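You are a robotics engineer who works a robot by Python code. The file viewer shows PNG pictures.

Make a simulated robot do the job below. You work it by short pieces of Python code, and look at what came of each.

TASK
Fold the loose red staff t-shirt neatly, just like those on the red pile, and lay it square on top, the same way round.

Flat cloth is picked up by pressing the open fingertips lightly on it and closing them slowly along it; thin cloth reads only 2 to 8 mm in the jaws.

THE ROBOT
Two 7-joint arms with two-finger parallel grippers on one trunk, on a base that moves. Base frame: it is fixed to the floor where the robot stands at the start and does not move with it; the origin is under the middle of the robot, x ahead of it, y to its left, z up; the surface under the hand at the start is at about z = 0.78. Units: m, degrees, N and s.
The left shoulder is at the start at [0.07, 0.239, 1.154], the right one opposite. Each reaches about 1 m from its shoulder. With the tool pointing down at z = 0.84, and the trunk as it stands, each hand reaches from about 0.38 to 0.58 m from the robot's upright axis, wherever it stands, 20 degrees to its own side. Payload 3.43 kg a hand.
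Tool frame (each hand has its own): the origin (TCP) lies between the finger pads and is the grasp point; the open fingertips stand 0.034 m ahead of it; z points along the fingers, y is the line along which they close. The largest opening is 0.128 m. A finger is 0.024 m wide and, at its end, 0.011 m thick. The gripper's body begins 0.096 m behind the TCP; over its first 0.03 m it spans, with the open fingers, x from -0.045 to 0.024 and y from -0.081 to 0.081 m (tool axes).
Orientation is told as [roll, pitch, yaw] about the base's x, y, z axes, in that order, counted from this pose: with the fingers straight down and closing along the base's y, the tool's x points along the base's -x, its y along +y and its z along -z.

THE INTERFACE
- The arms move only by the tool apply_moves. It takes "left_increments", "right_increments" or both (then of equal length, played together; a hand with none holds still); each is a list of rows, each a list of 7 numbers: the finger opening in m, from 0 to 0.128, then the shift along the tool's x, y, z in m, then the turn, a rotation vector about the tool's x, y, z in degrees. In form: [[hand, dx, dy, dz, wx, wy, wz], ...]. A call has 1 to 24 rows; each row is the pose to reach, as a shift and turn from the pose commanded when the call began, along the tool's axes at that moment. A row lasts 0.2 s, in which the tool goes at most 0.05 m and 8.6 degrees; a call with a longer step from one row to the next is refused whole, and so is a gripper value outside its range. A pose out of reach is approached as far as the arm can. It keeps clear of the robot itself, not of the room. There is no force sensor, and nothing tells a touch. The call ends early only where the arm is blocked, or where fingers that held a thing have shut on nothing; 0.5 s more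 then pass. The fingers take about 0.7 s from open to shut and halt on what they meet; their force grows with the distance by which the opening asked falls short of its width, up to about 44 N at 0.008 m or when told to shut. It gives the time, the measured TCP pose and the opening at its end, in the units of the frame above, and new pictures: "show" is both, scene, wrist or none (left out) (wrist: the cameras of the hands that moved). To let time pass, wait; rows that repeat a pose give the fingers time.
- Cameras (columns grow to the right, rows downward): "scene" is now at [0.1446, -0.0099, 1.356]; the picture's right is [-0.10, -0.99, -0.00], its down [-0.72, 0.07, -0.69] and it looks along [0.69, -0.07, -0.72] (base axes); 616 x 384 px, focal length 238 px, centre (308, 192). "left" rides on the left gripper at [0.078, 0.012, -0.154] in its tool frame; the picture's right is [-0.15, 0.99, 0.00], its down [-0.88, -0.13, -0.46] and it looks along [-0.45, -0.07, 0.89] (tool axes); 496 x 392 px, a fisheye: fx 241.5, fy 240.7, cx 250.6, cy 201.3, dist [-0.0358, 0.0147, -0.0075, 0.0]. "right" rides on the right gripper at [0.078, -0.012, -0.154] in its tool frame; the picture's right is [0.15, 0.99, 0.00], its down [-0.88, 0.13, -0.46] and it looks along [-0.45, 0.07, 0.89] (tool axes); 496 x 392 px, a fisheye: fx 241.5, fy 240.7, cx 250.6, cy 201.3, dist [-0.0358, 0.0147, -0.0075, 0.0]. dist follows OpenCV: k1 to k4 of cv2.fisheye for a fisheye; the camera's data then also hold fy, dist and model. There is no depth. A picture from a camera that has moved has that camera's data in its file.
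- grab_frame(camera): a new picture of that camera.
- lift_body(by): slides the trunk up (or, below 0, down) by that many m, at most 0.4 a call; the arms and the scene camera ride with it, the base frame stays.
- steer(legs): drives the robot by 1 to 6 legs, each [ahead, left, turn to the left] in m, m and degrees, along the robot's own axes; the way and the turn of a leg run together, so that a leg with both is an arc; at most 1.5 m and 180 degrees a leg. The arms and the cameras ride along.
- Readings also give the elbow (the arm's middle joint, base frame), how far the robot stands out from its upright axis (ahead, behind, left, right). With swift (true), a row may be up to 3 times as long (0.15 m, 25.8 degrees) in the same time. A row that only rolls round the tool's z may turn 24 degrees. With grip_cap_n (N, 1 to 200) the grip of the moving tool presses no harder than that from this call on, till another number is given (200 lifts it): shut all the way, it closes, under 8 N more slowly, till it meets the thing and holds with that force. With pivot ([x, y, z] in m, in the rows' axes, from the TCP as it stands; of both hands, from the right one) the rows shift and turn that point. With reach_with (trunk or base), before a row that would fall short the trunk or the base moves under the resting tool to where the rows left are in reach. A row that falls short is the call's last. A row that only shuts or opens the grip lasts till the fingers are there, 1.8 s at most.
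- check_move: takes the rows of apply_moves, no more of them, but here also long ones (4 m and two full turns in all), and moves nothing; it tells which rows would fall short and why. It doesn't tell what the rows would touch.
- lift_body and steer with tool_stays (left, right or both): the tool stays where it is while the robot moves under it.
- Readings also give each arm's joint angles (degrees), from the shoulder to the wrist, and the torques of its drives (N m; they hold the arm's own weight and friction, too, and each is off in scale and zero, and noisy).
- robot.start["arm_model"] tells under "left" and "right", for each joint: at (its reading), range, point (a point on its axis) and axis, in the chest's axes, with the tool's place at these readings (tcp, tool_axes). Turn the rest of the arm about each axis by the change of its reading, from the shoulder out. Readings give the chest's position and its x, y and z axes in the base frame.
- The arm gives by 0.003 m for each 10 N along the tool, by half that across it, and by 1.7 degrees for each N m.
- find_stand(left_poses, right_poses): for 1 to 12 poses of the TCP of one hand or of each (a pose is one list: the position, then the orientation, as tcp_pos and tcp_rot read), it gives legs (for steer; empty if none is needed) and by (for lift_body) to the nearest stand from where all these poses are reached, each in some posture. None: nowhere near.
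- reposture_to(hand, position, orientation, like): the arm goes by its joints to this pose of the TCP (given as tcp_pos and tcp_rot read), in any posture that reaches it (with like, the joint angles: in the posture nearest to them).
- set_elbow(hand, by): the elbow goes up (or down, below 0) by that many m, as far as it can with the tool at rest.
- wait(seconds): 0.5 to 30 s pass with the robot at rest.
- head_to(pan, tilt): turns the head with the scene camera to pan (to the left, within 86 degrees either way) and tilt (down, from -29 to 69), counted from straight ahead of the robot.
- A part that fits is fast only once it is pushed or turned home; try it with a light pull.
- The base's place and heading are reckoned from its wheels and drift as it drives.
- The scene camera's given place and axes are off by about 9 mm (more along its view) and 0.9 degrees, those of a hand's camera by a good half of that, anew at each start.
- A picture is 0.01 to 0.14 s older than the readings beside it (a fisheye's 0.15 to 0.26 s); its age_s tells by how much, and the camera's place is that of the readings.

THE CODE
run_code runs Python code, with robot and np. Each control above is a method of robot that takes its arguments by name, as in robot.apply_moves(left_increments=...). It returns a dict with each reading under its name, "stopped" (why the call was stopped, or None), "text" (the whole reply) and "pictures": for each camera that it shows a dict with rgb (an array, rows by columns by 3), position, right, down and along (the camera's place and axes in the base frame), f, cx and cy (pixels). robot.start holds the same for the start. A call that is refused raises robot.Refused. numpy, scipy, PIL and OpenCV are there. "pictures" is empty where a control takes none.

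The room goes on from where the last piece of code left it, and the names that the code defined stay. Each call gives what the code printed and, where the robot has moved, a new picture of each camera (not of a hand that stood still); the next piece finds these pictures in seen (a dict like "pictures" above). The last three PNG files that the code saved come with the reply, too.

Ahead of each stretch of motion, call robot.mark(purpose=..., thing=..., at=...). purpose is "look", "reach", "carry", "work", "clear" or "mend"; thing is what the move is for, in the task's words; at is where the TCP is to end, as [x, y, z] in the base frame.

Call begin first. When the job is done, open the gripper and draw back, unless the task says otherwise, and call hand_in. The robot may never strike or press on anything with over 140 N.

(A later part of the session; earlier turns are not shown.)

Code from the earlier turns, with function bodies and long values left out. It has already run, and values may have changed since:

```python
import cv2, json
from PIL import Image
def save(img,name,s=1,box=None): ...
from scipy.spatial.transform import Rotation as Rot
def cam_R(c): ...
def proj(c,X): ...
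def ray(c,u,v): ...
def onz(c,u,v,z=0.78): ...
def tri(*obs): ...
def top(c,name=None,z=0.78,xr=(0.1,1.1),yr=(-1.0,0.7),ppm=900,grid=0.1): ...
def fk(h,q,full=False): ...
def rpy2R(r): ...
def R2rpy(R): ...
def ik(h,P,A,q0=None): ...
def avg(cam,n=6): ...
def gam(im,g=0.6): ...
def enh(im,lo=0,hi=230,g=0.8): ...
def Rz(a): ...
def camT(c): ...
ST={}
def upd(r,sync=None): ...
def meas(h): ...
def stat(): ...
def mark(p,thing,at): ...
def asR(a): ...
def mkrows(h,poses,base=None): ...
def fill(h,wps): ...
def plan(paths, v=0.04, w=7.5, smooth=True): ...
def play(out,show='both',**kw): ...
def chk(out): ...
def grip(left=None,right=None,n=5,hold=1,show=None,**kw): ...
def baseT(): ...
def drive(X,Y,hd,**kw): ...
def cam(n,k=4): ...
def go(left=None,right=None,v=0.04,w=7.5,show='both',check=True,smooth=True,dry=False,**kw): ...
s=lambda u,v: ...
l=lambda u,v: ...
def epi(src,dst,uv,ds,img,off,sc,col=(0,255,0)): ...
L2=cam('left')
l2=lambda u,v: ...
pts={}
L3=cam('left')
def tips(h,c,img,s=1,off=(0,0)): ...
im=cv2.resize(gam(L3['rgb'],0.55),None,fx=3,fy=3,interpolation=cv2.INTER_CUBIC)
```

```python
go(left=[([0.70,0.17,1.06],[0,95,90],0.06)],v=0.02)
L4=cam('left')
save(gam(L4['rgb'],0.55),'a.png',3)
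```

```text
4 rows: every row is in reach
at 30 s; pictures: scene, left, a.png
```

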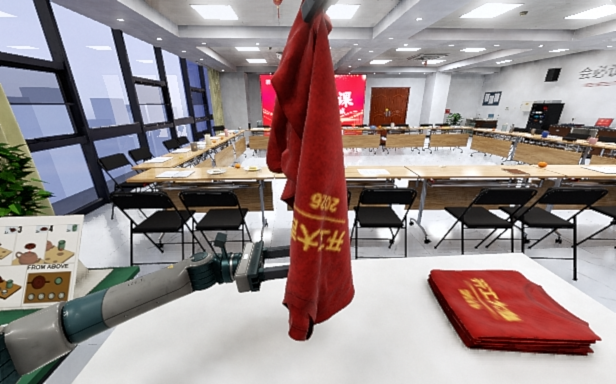

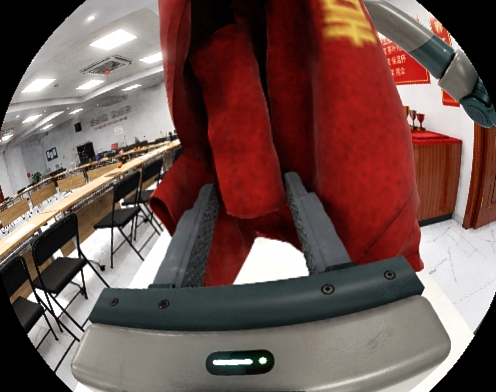

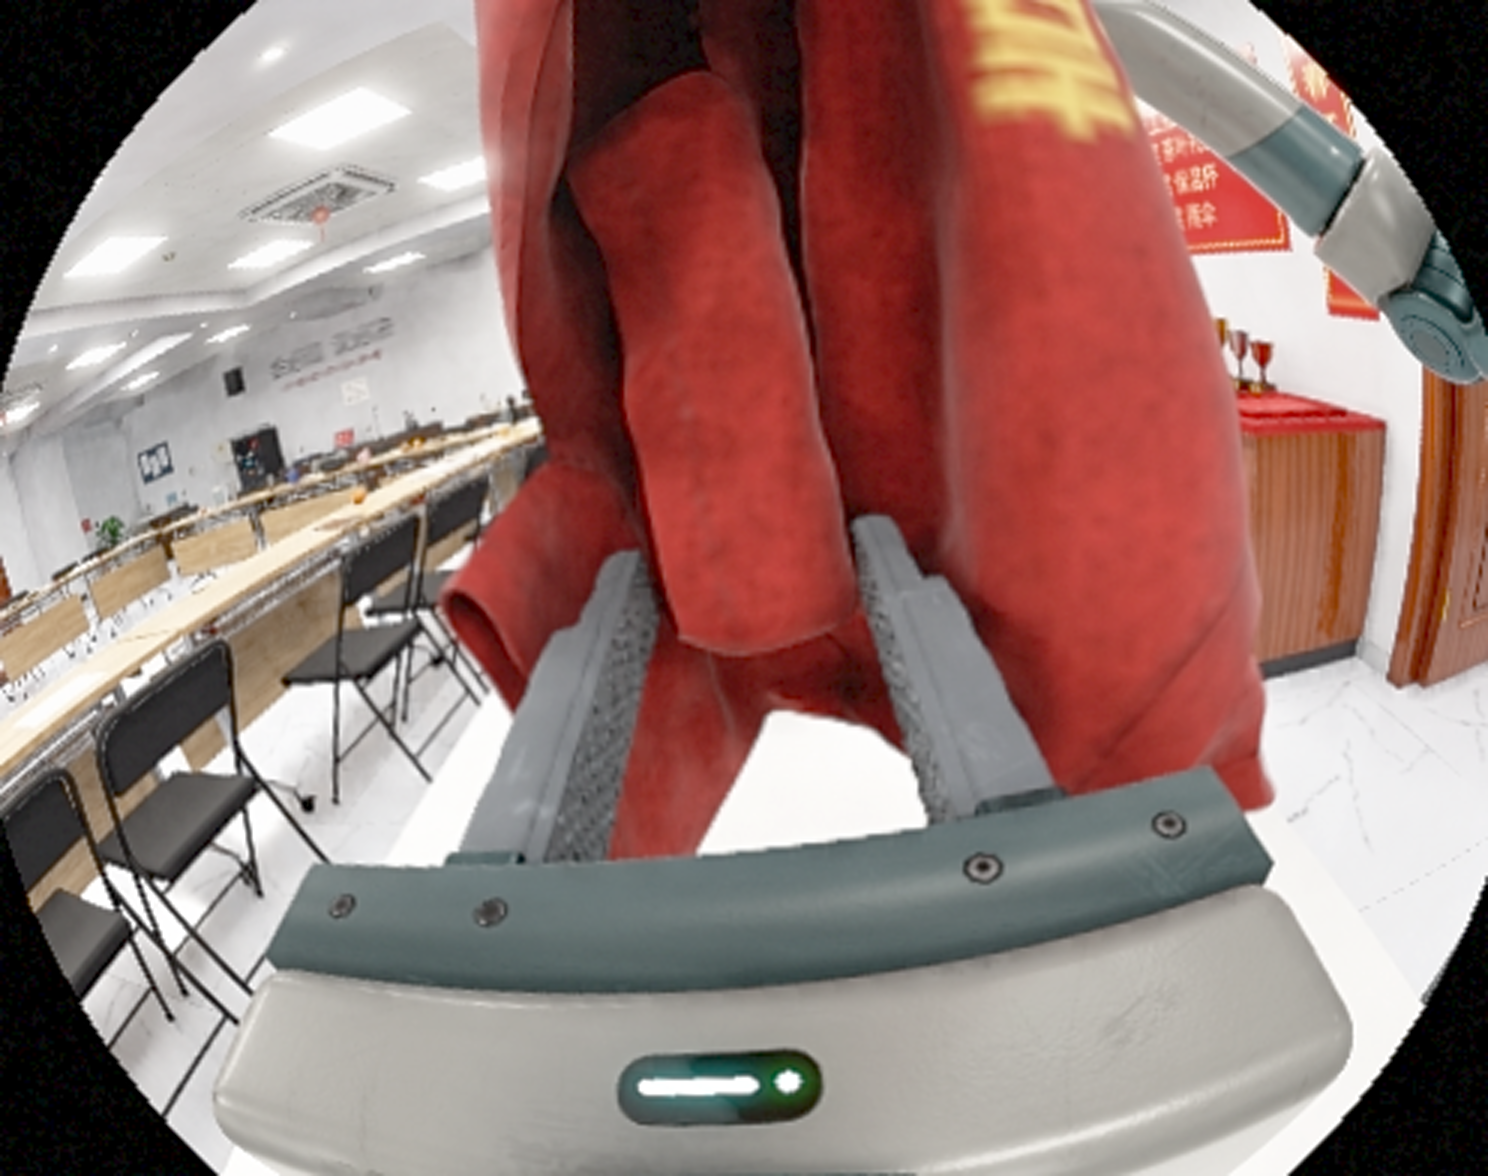

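```python
grip(left=0.0,n=5,hold=1,show='both'); stat()
L4=cam('left')
save(gam(L4['rgb'],0.55),'a.png',2.5)
```

```text
left P [0.6985 0.1705 1.0608] rpy [-178.3   84.8  -88.5] w 0.0044 err [-0.0015  0.0005  0.0008] q [71, 36, -78, 95, -8, 34, -96] elb [0.48 0.67 1.04]
right P [0.6576 0.1404 1.5512] rpy [ -0.4 -69.6  25.4] w 0.0047 err [-0.0024  0.0004  0.0012] q [133, 29, -68, 93, -99, 80, -132] elb [ 0.42 -0.22  1.43]
base [0.069 0.198] 0.4 chest z 1.1532 head [-5.0, 19.9] t 37.9 stopped None
at 38 s; pictures: scene, left, a.png
```

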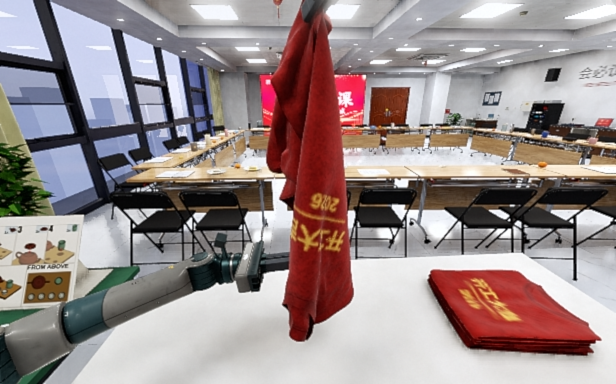

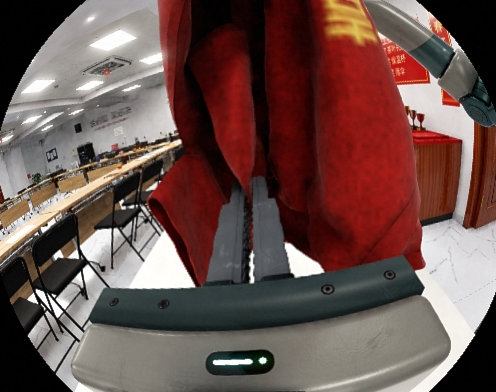

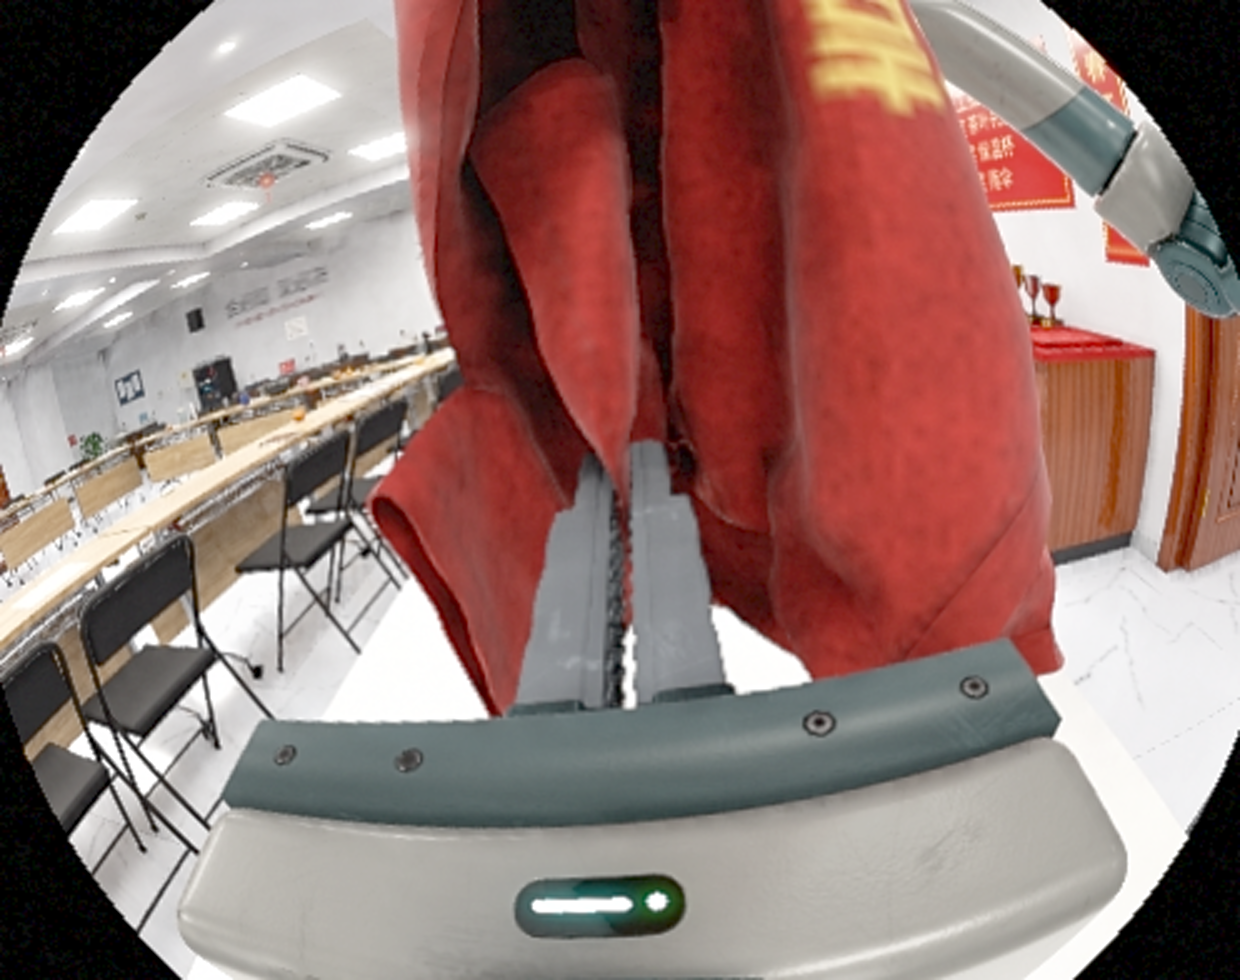

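```python
mark('work','loose red t-shirt',[0.64,0.44,1.52])
kw=dict(left=[([0.70,0.33,1.13],[0,85,92]),([0.67,0.43,1.32],[0,70,100]),([0.64,0.44,1.52],[0,60,110])],
   right=[([0.655,0.12,1.55],None),([0.64,0.04,1.54],[0,-70,30]),([0.63,-0.02,1.52],[0,-70,35])],v=0.035)
go(**kw); stat()
upd(robot.wait(seconds=1))
S=cam('scene'); save(gam(S['rgb'],0.6),'a.png',3,(100,0,520,384))
```

```text
17 rows: every row is in reach
left P [0.6392 0.4416 1.5205] rpy [  0.4  59.9 110.4] w 0.0042 err [-0.0008  0.0016  0.0005] q [141, 46, -95, 67, -31, 82, -29] elb [0.34 0.72 1.4 ]
right P [ 0.6279 -0.0188  1.5211] rpy [ -0.2 -69.7  35.3] w 0.0047 err [-0.0021  0.0012  0.0011] q [126, 50, -60, 99, -84, 77, -152] elb [ 0.37 -0.35  1.34]
base [0.069 0.198] 0.4 chest z 1.1536 head [-5.0, 19.9] t 42.1 stopped None
at 43 s; pictures: scene, right, left, a.png
```

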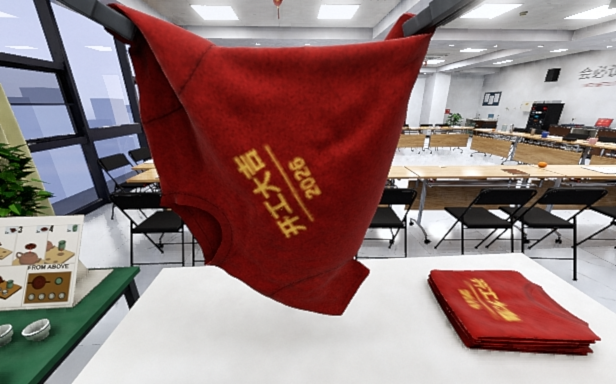

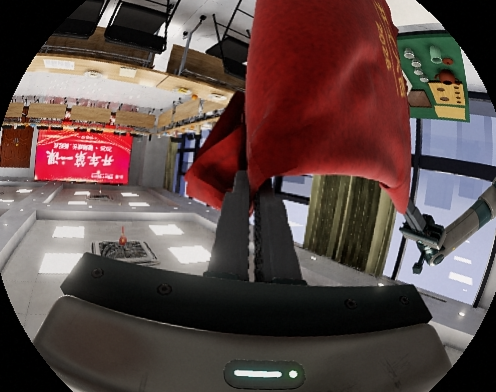

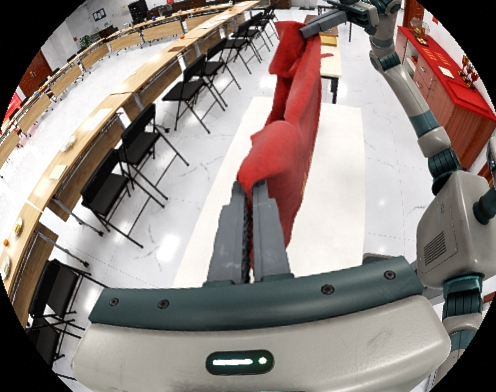

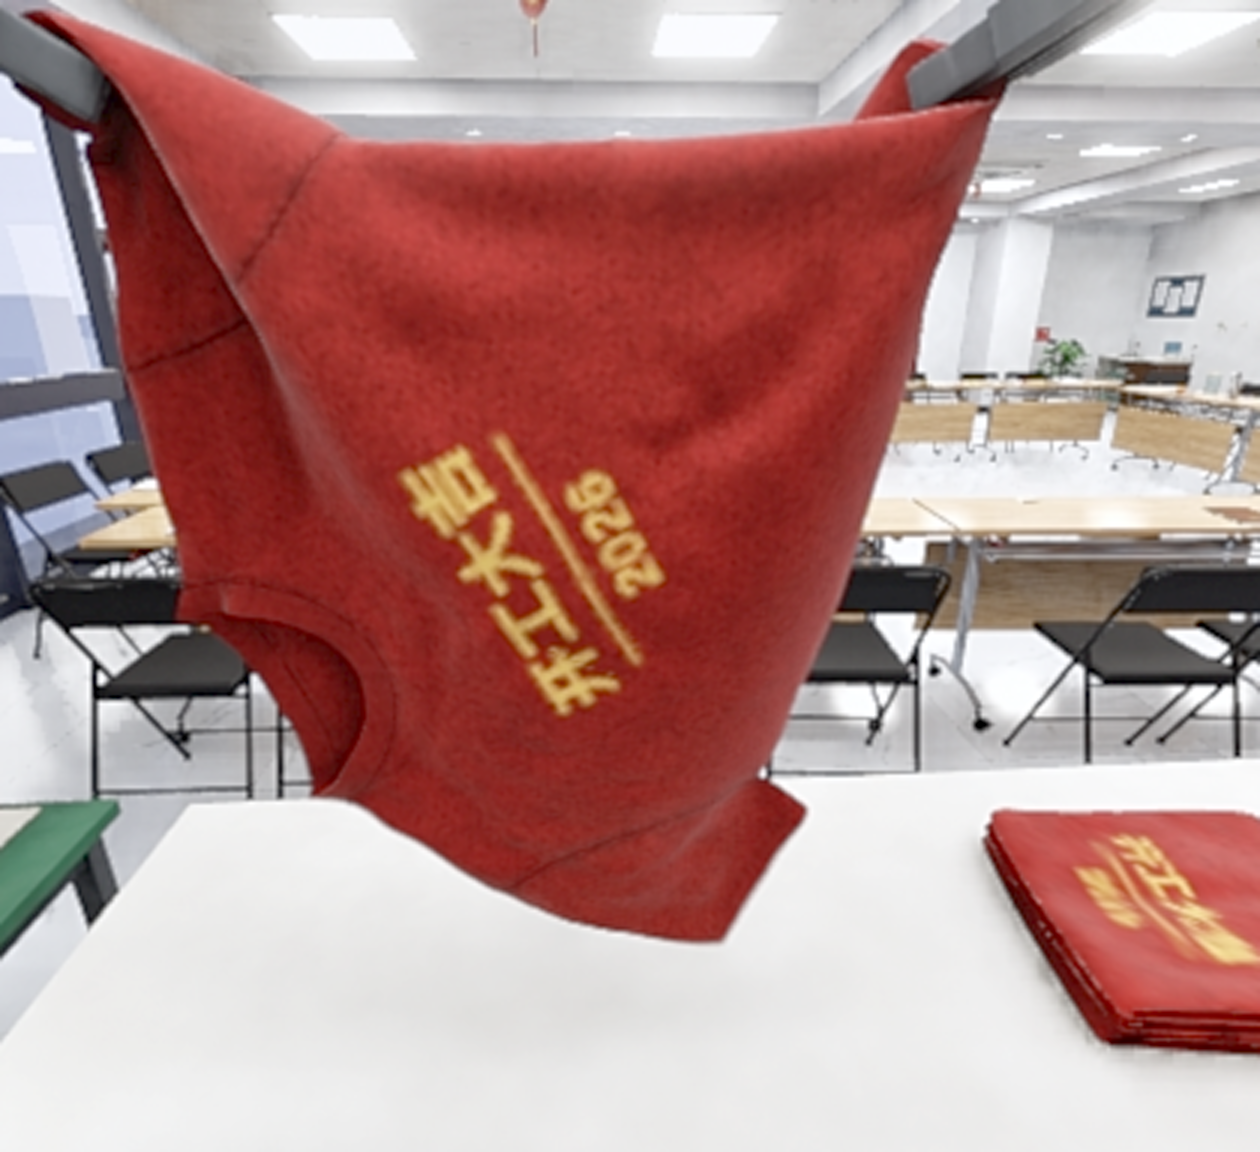

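```python
def front(c,X0,name,yr=(-0.2,0.6),zr=(0.8,1.62),ppm=1300):
    ys=np.arange(yr[1],yr[0],-1/ppm); zs=np.arange(zr[1],zr[0],-1/ppm)
    Z,Y=np.meshgrid(zs,ys,indexing='ij'); uv=proj(c,np.stack([np.full(Z.shape,X0),Y,Z],-1)).astype(np.float32)
    im=cv2.remap(gam(c['rgb'],0.6),uv[...,0],uv[...,1],cv2.INTER_CUBIC)
    for z in np.arange(0.8,1.62,0.1):
        r=int((zr[1]-z)*ppm); cv2.line(im,(0,r),(im.shape[1],r),(0,120,255),1); cv2.putText(im,'%.1f'%z,(2,r-2),0,.5,(0,0,255),1)
    for y in np.arange(-0.2,0.6,0.1):
        q=int((yr[1]-y)*ppm); cv2.line(im,(q,0),(q,im.shape[0]),(0,120,255),1); cv2.putText(im,'%.1f'%y,(q+2,12),0,.5,(0,0,255),1)
    Image.fromarray(im).save(name)
front(S,0.63,'a.png')
L=cam('left'); R=cam('right')
save(gam(L['rgb'],0.6),'b.png',5,(190,0,380,290)); save(gam(R['rgb'],0.5),'c.png',5,(170,0,430,270))
```

```text
at 45 s; pictures: a.png, b.png, c.png
```

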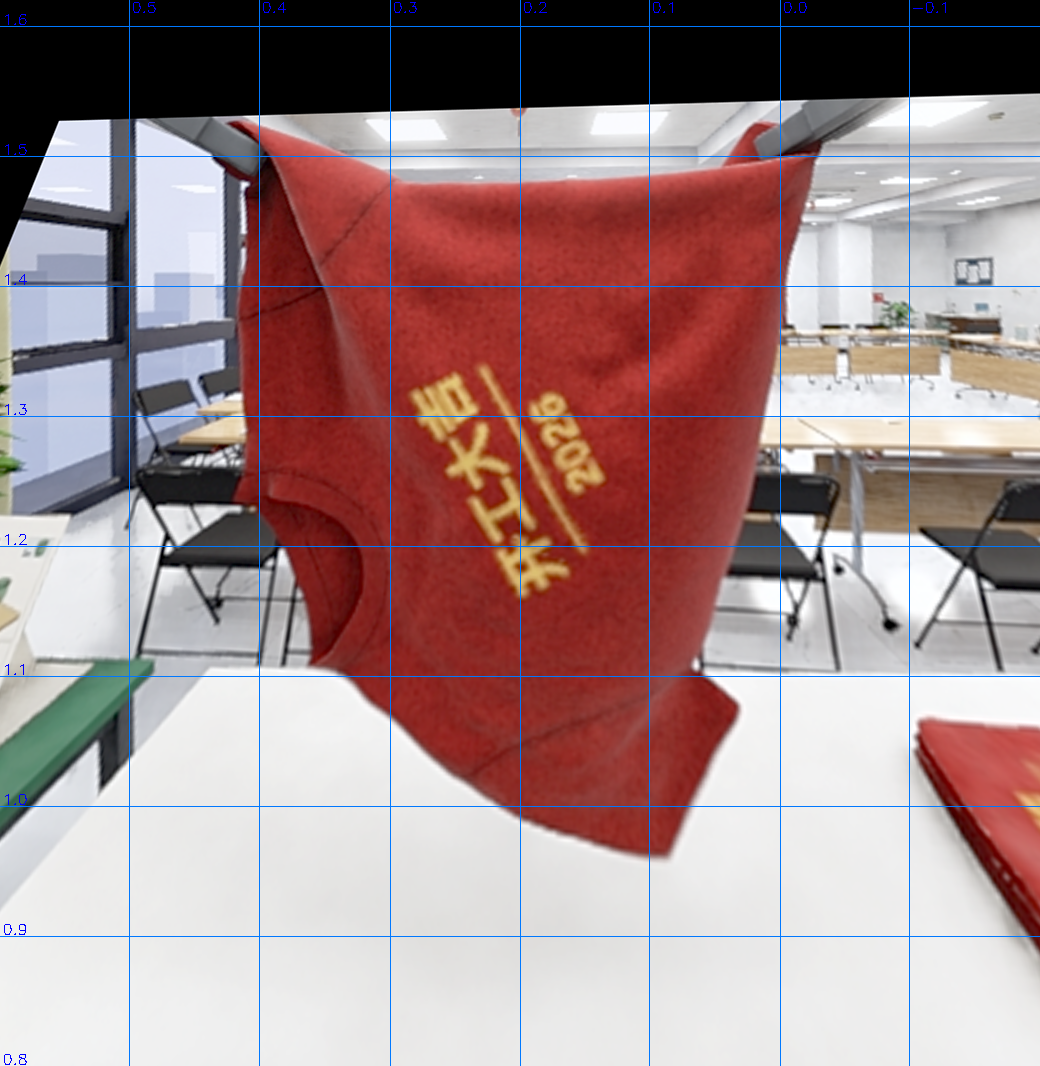

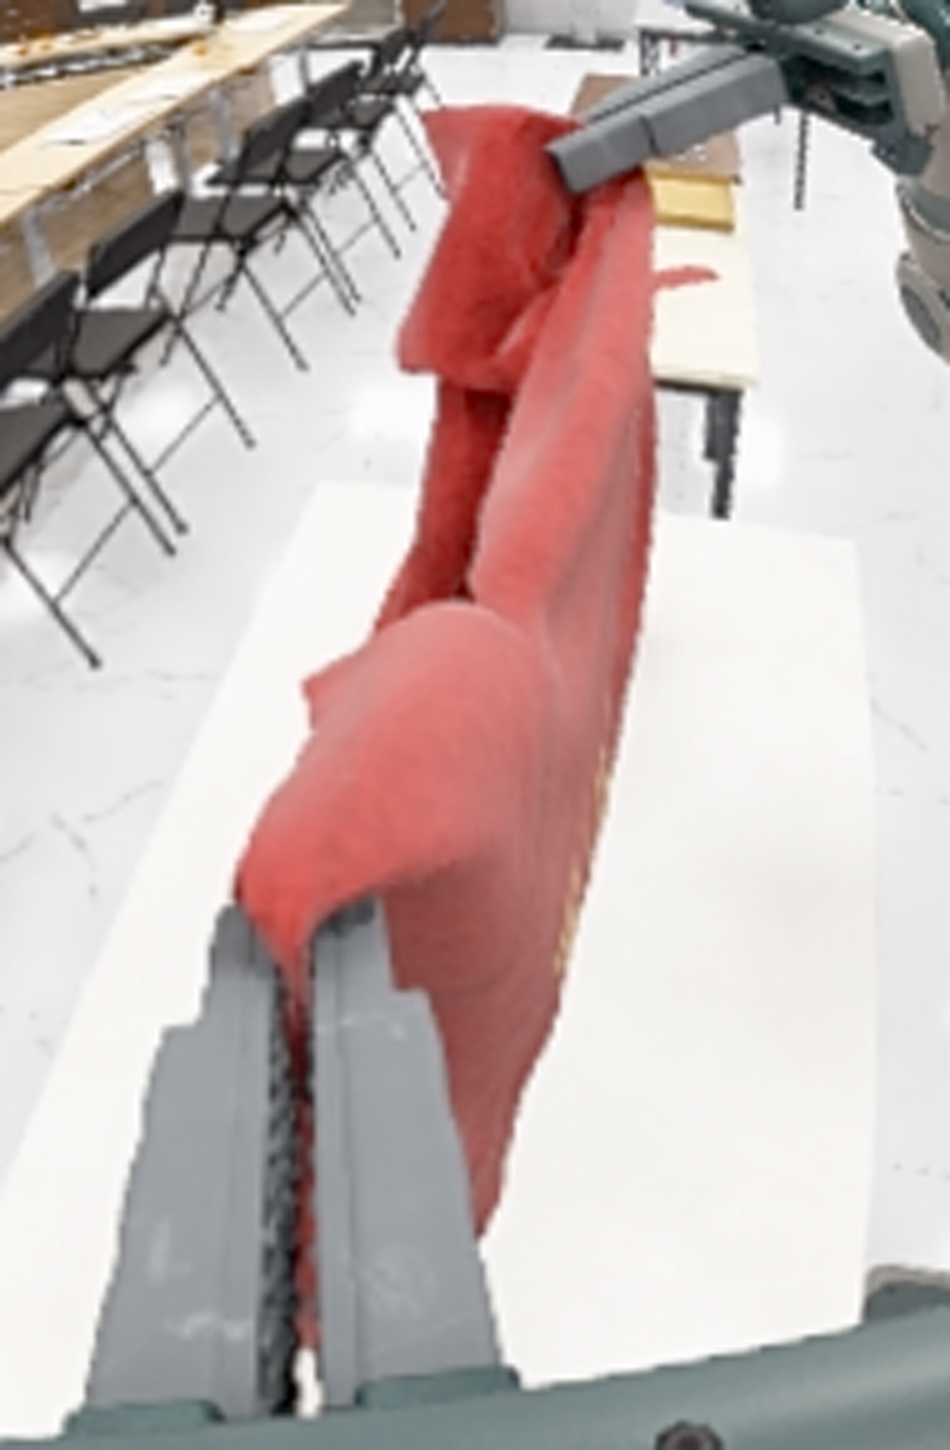

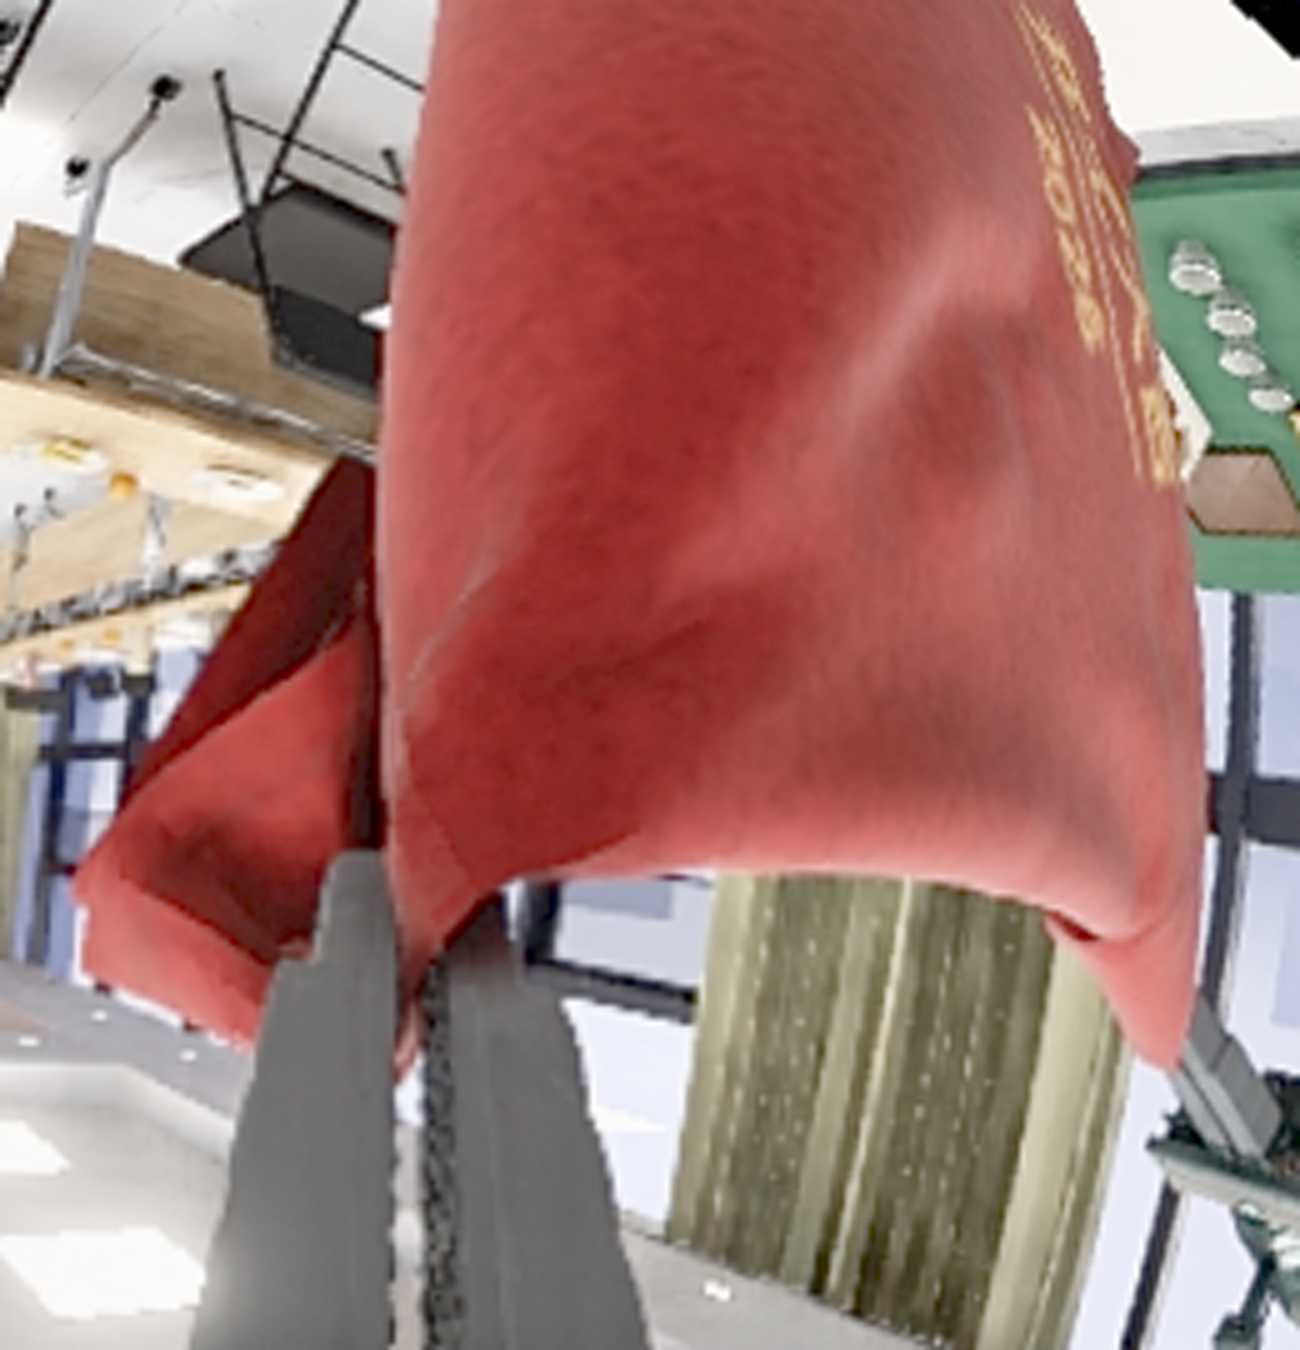

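```python
im=cv2.resize(gam(L['rgb'],0.7),None,fx=3,fy=3,interpolation=cv2.INTER_CUBIC)
bx,by,bh=baseT()
for z in np.arange(0.3,1.3,0.1):
    for dx,col in[(0,(0,255,0)),(0.1,(255,255,0)),(0.2,(0,0,255))]:
        q=(proj(L,[bx+dx,by,z])+.5)*3; cv2.circle(im,(int(q[0]),int(q[1])),4,col,-1)
        if dx==0.2: cv2.putText(im,'%.1f'%z,(int(q[0])-35,int(q[1])),0,.5,col,1)
Image.fromarray(im[200:1100,900:]).save('a.png')
im=cv2.resize(gam(L2['rgb'],0.7),None,fx=3,fy=3,interpolation=cv2.INTER_CUBIC)
for z in np.arange(0.3,1.3,0.1):
    for dx,col in[(0,(0,255,0)),(0.1,(255,255,0)),(0.2,(0,0,255))]:
        q=(proj(L2,[bx+dx,by,z])+.5)*3; cv2.circle(im,(int(q[0]),int(q[1])),4,col,-1)
        if dx==0.2: cv2.putText(im,'%.1f'%z,(int(q[0])-35,int(q[1])),0,.5,col,1)
Image.fromarray(im[100:1100,900:]).save('b.png')
def simpath(h,poses,base=None,cz=None,q0=None):
    bx,by,bh=base or baseT(); cz=cz or ST['chest position'][2]; Rb=Rz(np.radians(bh)); q=np.array(ST[h+'_joint angles'] if q0 is None else q0,float); E=[];Q=[]
    for P,A,*_ in poses:
        q,e=ik(h,Rb.T@(np.array(P)-[bx,by,cz])-[0.005,0,0],Rb.T@asR(A),q); E.append(e); Q.append(q)
    return np.array(E),np.array(Q)
```

```text
at 45 s; pictures: a.png, b.png
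```

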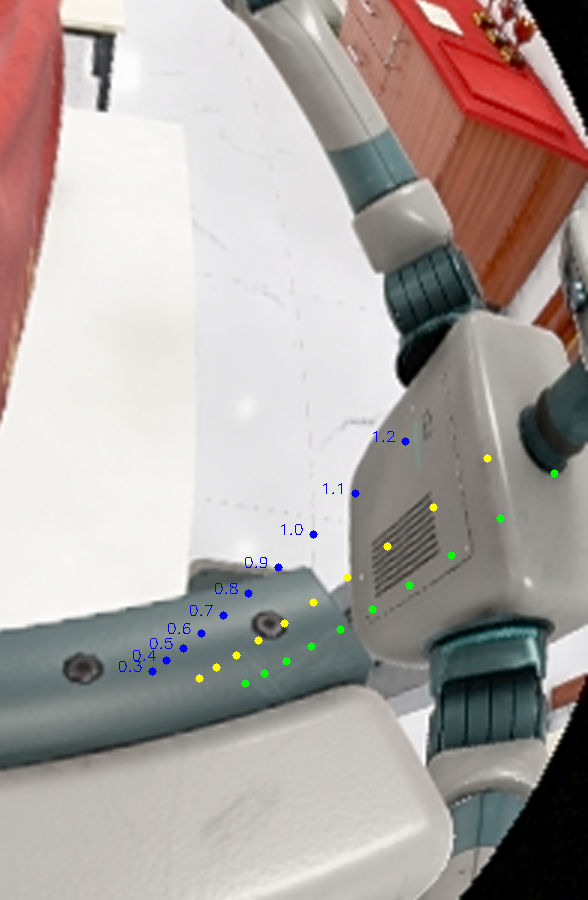

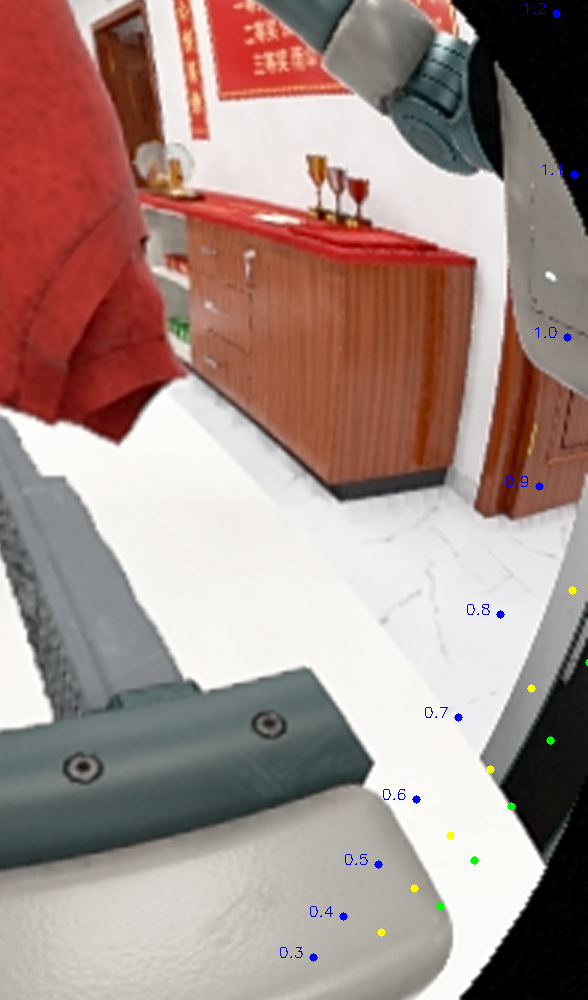

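```python
def Ry(a): return Rot.from_euler('y',a,degrees=True).as_matrix()
def Rx(a): return Rot.from_euler('x',a,degrees=True).as_matrix()
def Rzd(a): return Rz(np.radians(a))
B=(0.155,0.048,30)
def RB(p,B=B): return Rzd(B[2])@np.array(p,float)+[B[0],B[1],0]
def OB(a,B=B): return Rzd(B[2])@asR(a)
def tipTCP(tip,A): return np.array(tip)-0.025*A[:,2]
def laypaths(B):
    Lw=[];Rw=[]
    for x,z,phi,pl,pr,yr in [(0.76,1.47,-40,40,-70,25),(0.91,1.36,-68,20,-75,15),(0.78,1.23,-55,20,-60,15),(0.58,1.03,-30,20,-35,15),(0.37,0.805,0,20,0,15)]:
        A=OB(Ry(phi)@rpy2R([0,pl,90]),B); Lw.append((tipTCP(RB([x,0.208,z],B),A),A))
        A=OB([10,pr,yr],B); Rw.append((tipTCP(RB([x,-0.208,z],B),A),A))
    return Lw,Rw
b0=baseT(); Lw,Rw=laypaths(b0)
out=plan({'left':Lw,'right':Rw},0.04)
for h in out:
    E,Q=simpath(h,out[h][::3]); print(h,E.round(3)); print(Q.round().astype(int))
chk(out)
for h in ('left','right'):
    P,A=meas(h); print(P+0.025*A[:,2])
```

```text
left [0. 0. 0. 0. 0. 0. 0. 0. 0. 0.]
[[ 139   42  -95   61  -33   83  -38]
 [ 135   33  -95   48  -41   84  -64]
 [ 130   28  -96   42  -50   74  -83]
 [ 124   30 -104   56  -67   44  -77]
 [ 124   37 -109   78  -87   38  -55]
 [ 127   47 -112  101  -95   43  -38]
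 [ 128   53 -115  115  -95   48  -30]
 [ 126   57 -118  127  -95   50  -22]
 [ 121   60 -123  136  -97   51  -16]
 [ 113   60 -128  141 -101   49  -11]]
right [0.    0.    0.    0.002 0.    0.    0.    0.    0.    0.   ]
[[ 124   49  -61   95  -85   74 -155]
 [ 119   45  -63   85  -87   69 -162]
 [ 113   39  -64   74  -90   63 -169]
 [ 112   35  -82   65  -90   43 -169]
 [ 110   41  -86   80  -98   44 -155]
 [ 110   51  -89  102 -102   52 -140]
 [ 110   56  -91  116 -101   59 -132]
 [ 107   60  -95  128 -101   63 -124]
 [ 103   60  -99  136  -99   67 -118]
 [  96   59 -105  141 -101   68 -112]]
30 rows: every row is in reach
[0.64608158 0.42054963 1.5080624 ]
[ 0.64669089 -0.00589814  1.5125676 ]
at 45 s; pictures: scene
```

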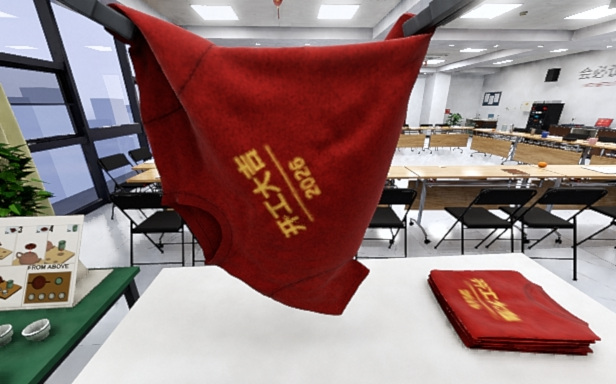

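```python
mark('carry','loose red t-shirt',[0.57,0.05,0.82])
drive(*B); stat()
B=baseT()
def laypaths(B,hs=0.214):
    Lw=[];Rw=[]
    for x,z,phi,pl,pr,yr in [(0.76,1.47,-40,40,-70,25),(0.91,1.37,-68,20,-72,12),(0.78,1.24,-55,20,-60,12),(0.58,1.04,-30,20,-35,15),(0.37,0.805,0,20,0,15)]:
        A=OB(Ry(phi)@rpy2R([0,pl,90]),B); Lw.append((tipTCP(RB([x,hs,z],B),A),A))
        A=OB([10,pr,yr],B); Rw.append((tipTCP(RB([x,-hs,z],B),A),A))
    return Lw,Rw
Lw,Rw=laypaths(B)
go(left=Lw[:2],right=Rw[:2],v=0.03,w=6)
upd(robot.head_to(pan=-10,tilt=40)); stat()
S=cam('scene',2); top(S,'a.png',xr=(0.25,1.15),yr=(-0.6,0.9))
```

```text
left P [0.5311 0.5407 1.5207] rpy [  0.3  59.9 139.7] w 0.0042 err [0. 0. 0.] q [141, 46, -95, 67, -31, 82, -29] elb [0.13 0.64 1.4 ]
right P [0.747  0.1343 1.5213] rpy [ -0.2 -69.8  64.6] w 0.0047 err [0. 0. 0.] q [126, 50, -60, 99, -84, 77, -152] elb [ 0.68 -0.28  1.34]
base [0.15  0.052] 29.7 chest z 1.1536 head [-5.0, 19.9] t 47.2 stopped None
14 rows: every row is in reach
left P [0.812  0.6851 1.3788] rpy [-69.    7.4 101. ] w 0.0039 err [ 0.0005 -0.0002 -0.    ] q [126, 32, -109, 64, -78, 36, -67] elb [0.26 0.62 1.37]
right P [1.0338 0.3    1.3771] rpy [  9.3 -71.9  42.5] w 0.0047 err [ 0.0016  0.0019 -0.0005] q [107, 33, -70, 66, -105, 52, -162] elb [ 0.75 -0.13  1.27]
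base [0.15  0.052] 29.7 chest z 1.1537 head [-10.1, 40.1] t 52.9 stopped None
at 53 s; pictures: scene, right, left, a.png
```

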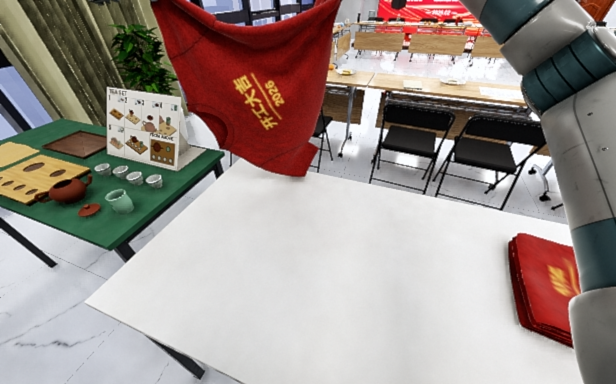

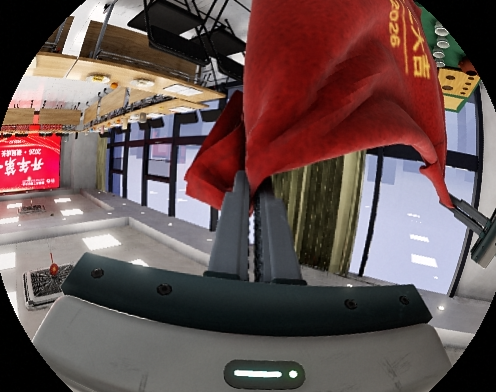

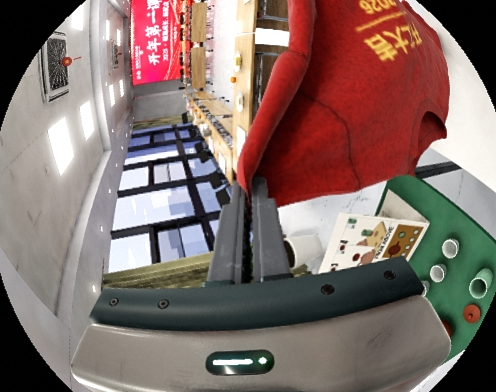

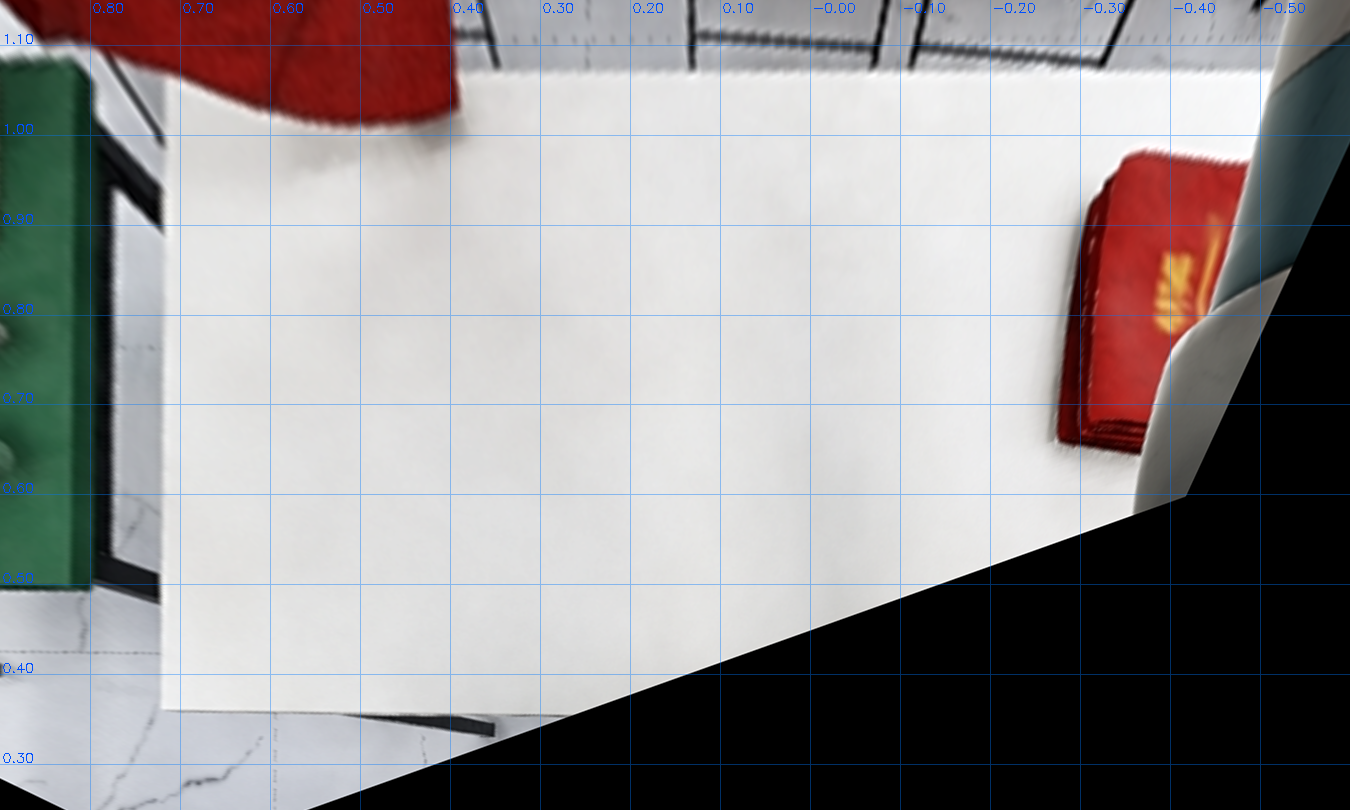

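```python
mark('work','loose red t-shirt',Rw[-1][0])
go(left=Lw[2:],right=Rw[2:],v=0.036,w=7); stat()
S=cam('scene',3); top(S,'a.png',xr=(0.25,1.15),yr=(-0.4,0.8),ppm=1100)
```

```text
22 rows: every row is in reach
left P [0.3613 0.4284 0.8282] rpy [  0.   20.1 119.7] w 0.0039 err [-0.0001 -0.0002 -0.0003] q [98, 64, -122, 143, -104, 53, -12] elb [0.09 0.72 1.16]
right P [0.582  0.0481 0.8311] rpy [10.1 -0.2 44.7] w 0.0047 err [0.0013 0.0018 0.0015] q [78, 58, -94, 142, -102, 77, -111] elb [ 0.72 -0.3   1.1 ]
base [0.15  0.052] 29.7 chest z 1.1512 head [-10.1, 40.1] t 58.4 stopped None
at 59 s; pictures: scene, right, left, a.png
```

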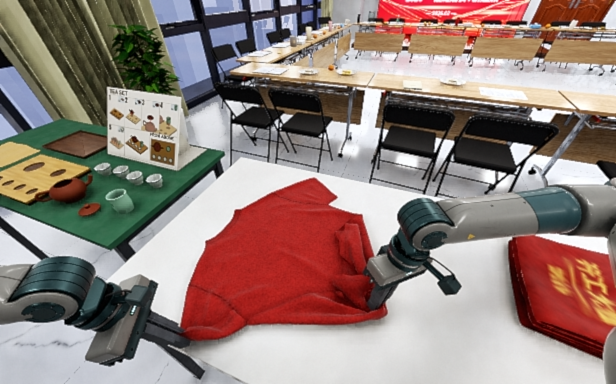

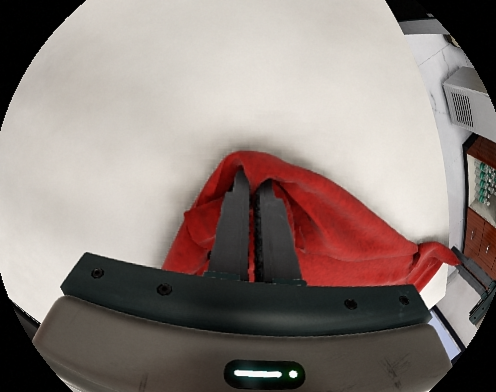

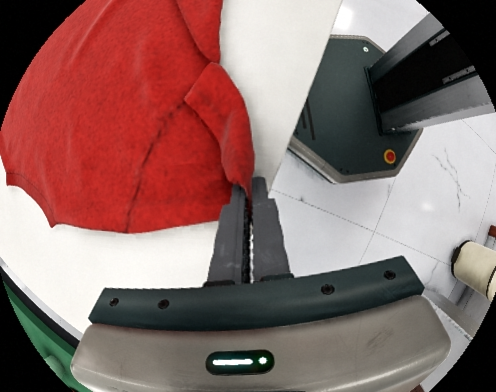

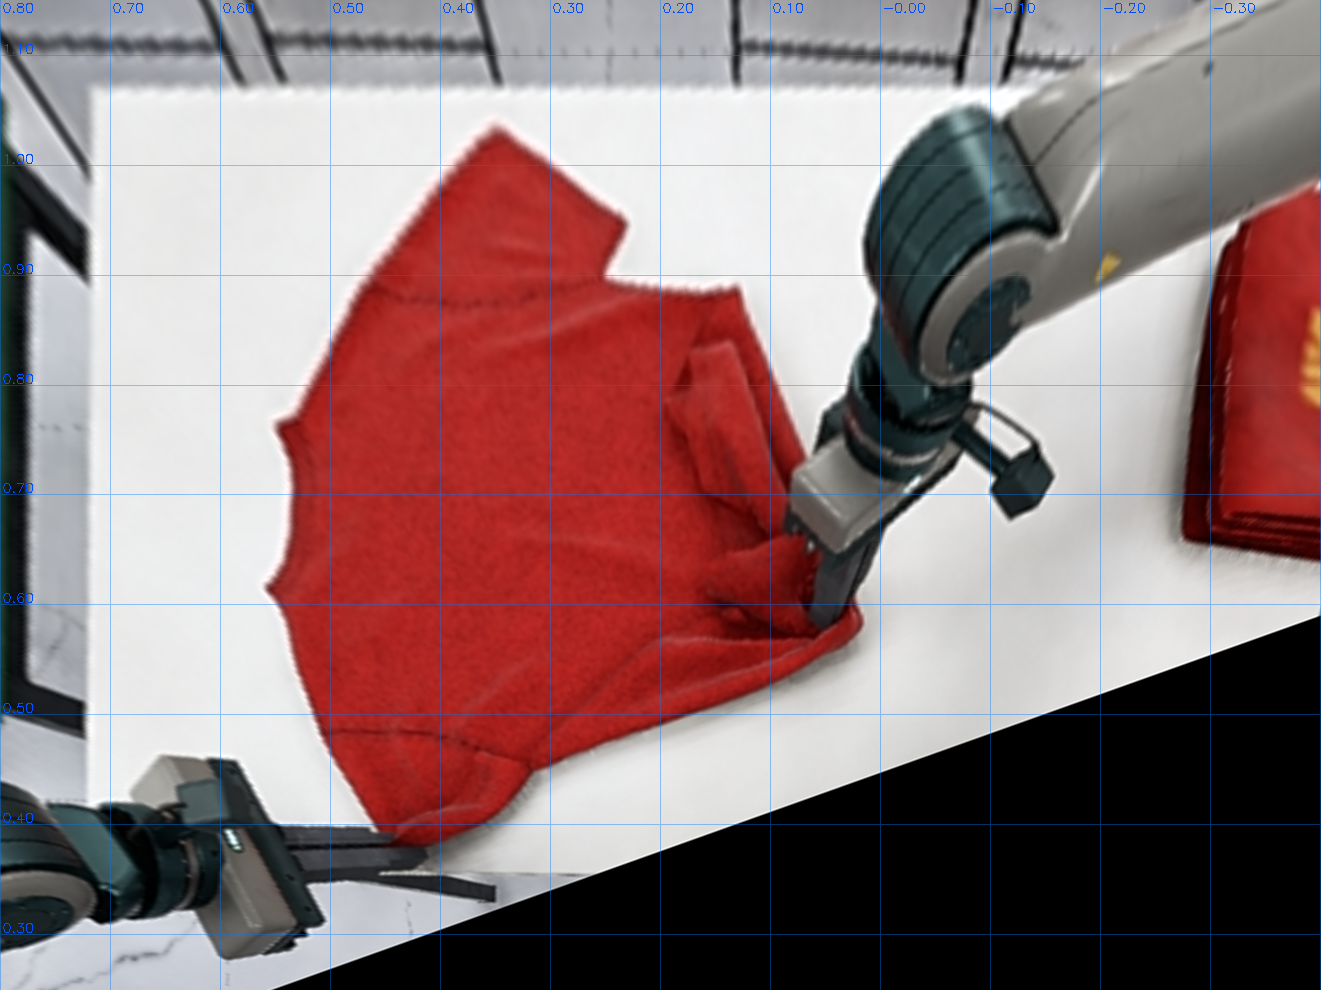

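```python
mark('clear','loose red t-shirt',[0.62,-0.02,0.99])
grip(left=0.03,right=0.025,n=2,hold=1)
go(left=[([0.355,0.445,0.875],None,0.035),([0.42,0.48,0.99],[0,10,95],0.05)],right=[([0.583,0.045,0.88],None,0.025),([0.63,0.03,0.99],[0,-10,35],0.05)],v=0.035); stat()
S=cam('scene',3); R=cam('right',3); L=cam('left',3)
top(S,'a.png',xr=(0.3,1.1),yr=(-0.2,0.7),ppm=1300)
save(gam(R['rgb'],0.6),'b.png',3)
```

```text
6 rows: right hand would fall short: row 3, 4, 5, 6 (row 3: joint 4 at its end (1 is at the shoulder); short by 0.028 m and 4.0 degrees; the last pose is in reach with the trunk moved by -0.05 m; with reach_with the robot looks for a place from which the rows are in reach)
Traceback (most recent call last):
  File "code26", line 4, in <module>
    go(left=[([0.355,0.445,0.875],None,0.035),([0.42,0.48,0.99],[0,10,95],0.05)],right=[([0.583,0.045,0.88],None,0.025),([0.63,0.03,0.99],[0,-10,35],0.05)],v=0.035); stat()
    ~~^^^^^^^^^^^^^^^^^^^^^^^^^^^^^^^^^^^^^^^^^^^^^^^^^^^^^^^^^^^^^^^^^^^^^^^^^^^^^^^^^^^^^^^^^^^^^^^^^^^^^^^^^^^^^^^^^^^^^^^^^^^^^^^^^^^^^^^^^^^^^^^^^^^^^^^^^^^^^^
  File "code12", line 6, in go
    raise RuntimeError('NOT MOVED')
RuntimeError: NOT MOVED
at 65 s; pictures: scene, right, left
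```

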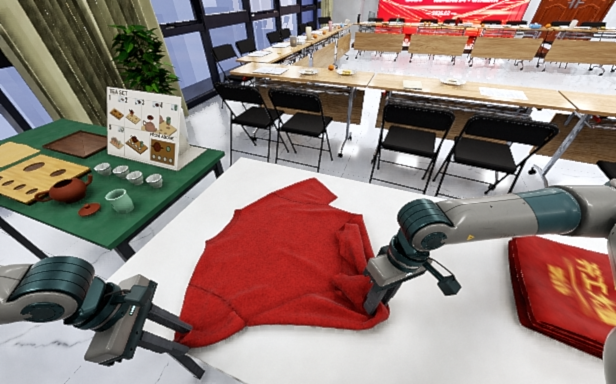

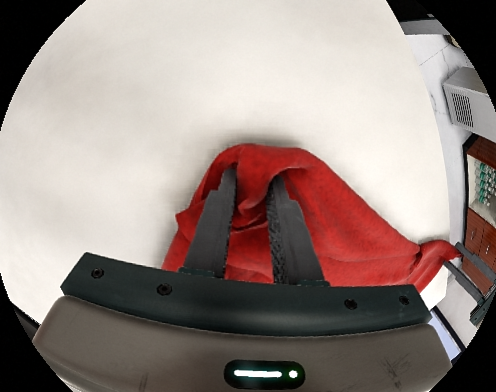

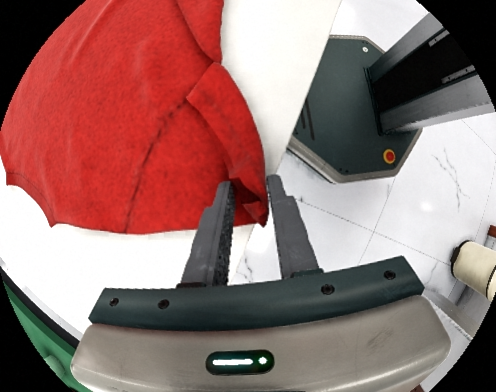

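```python
go(left=[([0.365,0.445,0.875],None,0.035),([0.45,0.46,0.99],[0,10,95],0.05)],right=[([0.59,0.052,0.88],None,0.025),([0.72,0.08,0.99],[5,0,35],0.05)],v=0.035); stat()
S=cam('scene',3); R=cam('right',3); L=cam('left',3)
top(S,'a.png',xr=(0.3,1.1),yr=(-0.2,0.7),ppm=1300)
save(gam(R['rgb'],0.6),'b.png',3)
```

```text
7 rows: every row is in reach
left P [0.4511 0.46   0.9888] rpy [ 0.2  9.9 95. ] w 0.0499 err [ 0.0011  0.     -0.0012] q [116, 51, -110, 126, -70, 73, -44] elb [0.18 0.7  1.27]
right P [0.7214 0.0816 0.9896] rpy [ 5.   0.2 34.9] w 0.0499 err [ 0.0014  0.0016 -0.0004] q [96, 54, -86, 120, -80, 92, -119] elb [ 0.73 -0.27  1.19]
base [0.15  0.052] 29.7 chest z 1.1539 head [-10.1, 40.1] t 67.4 stopped None
at 67 s; pictures: scene, right, left, a.png, b.png
```

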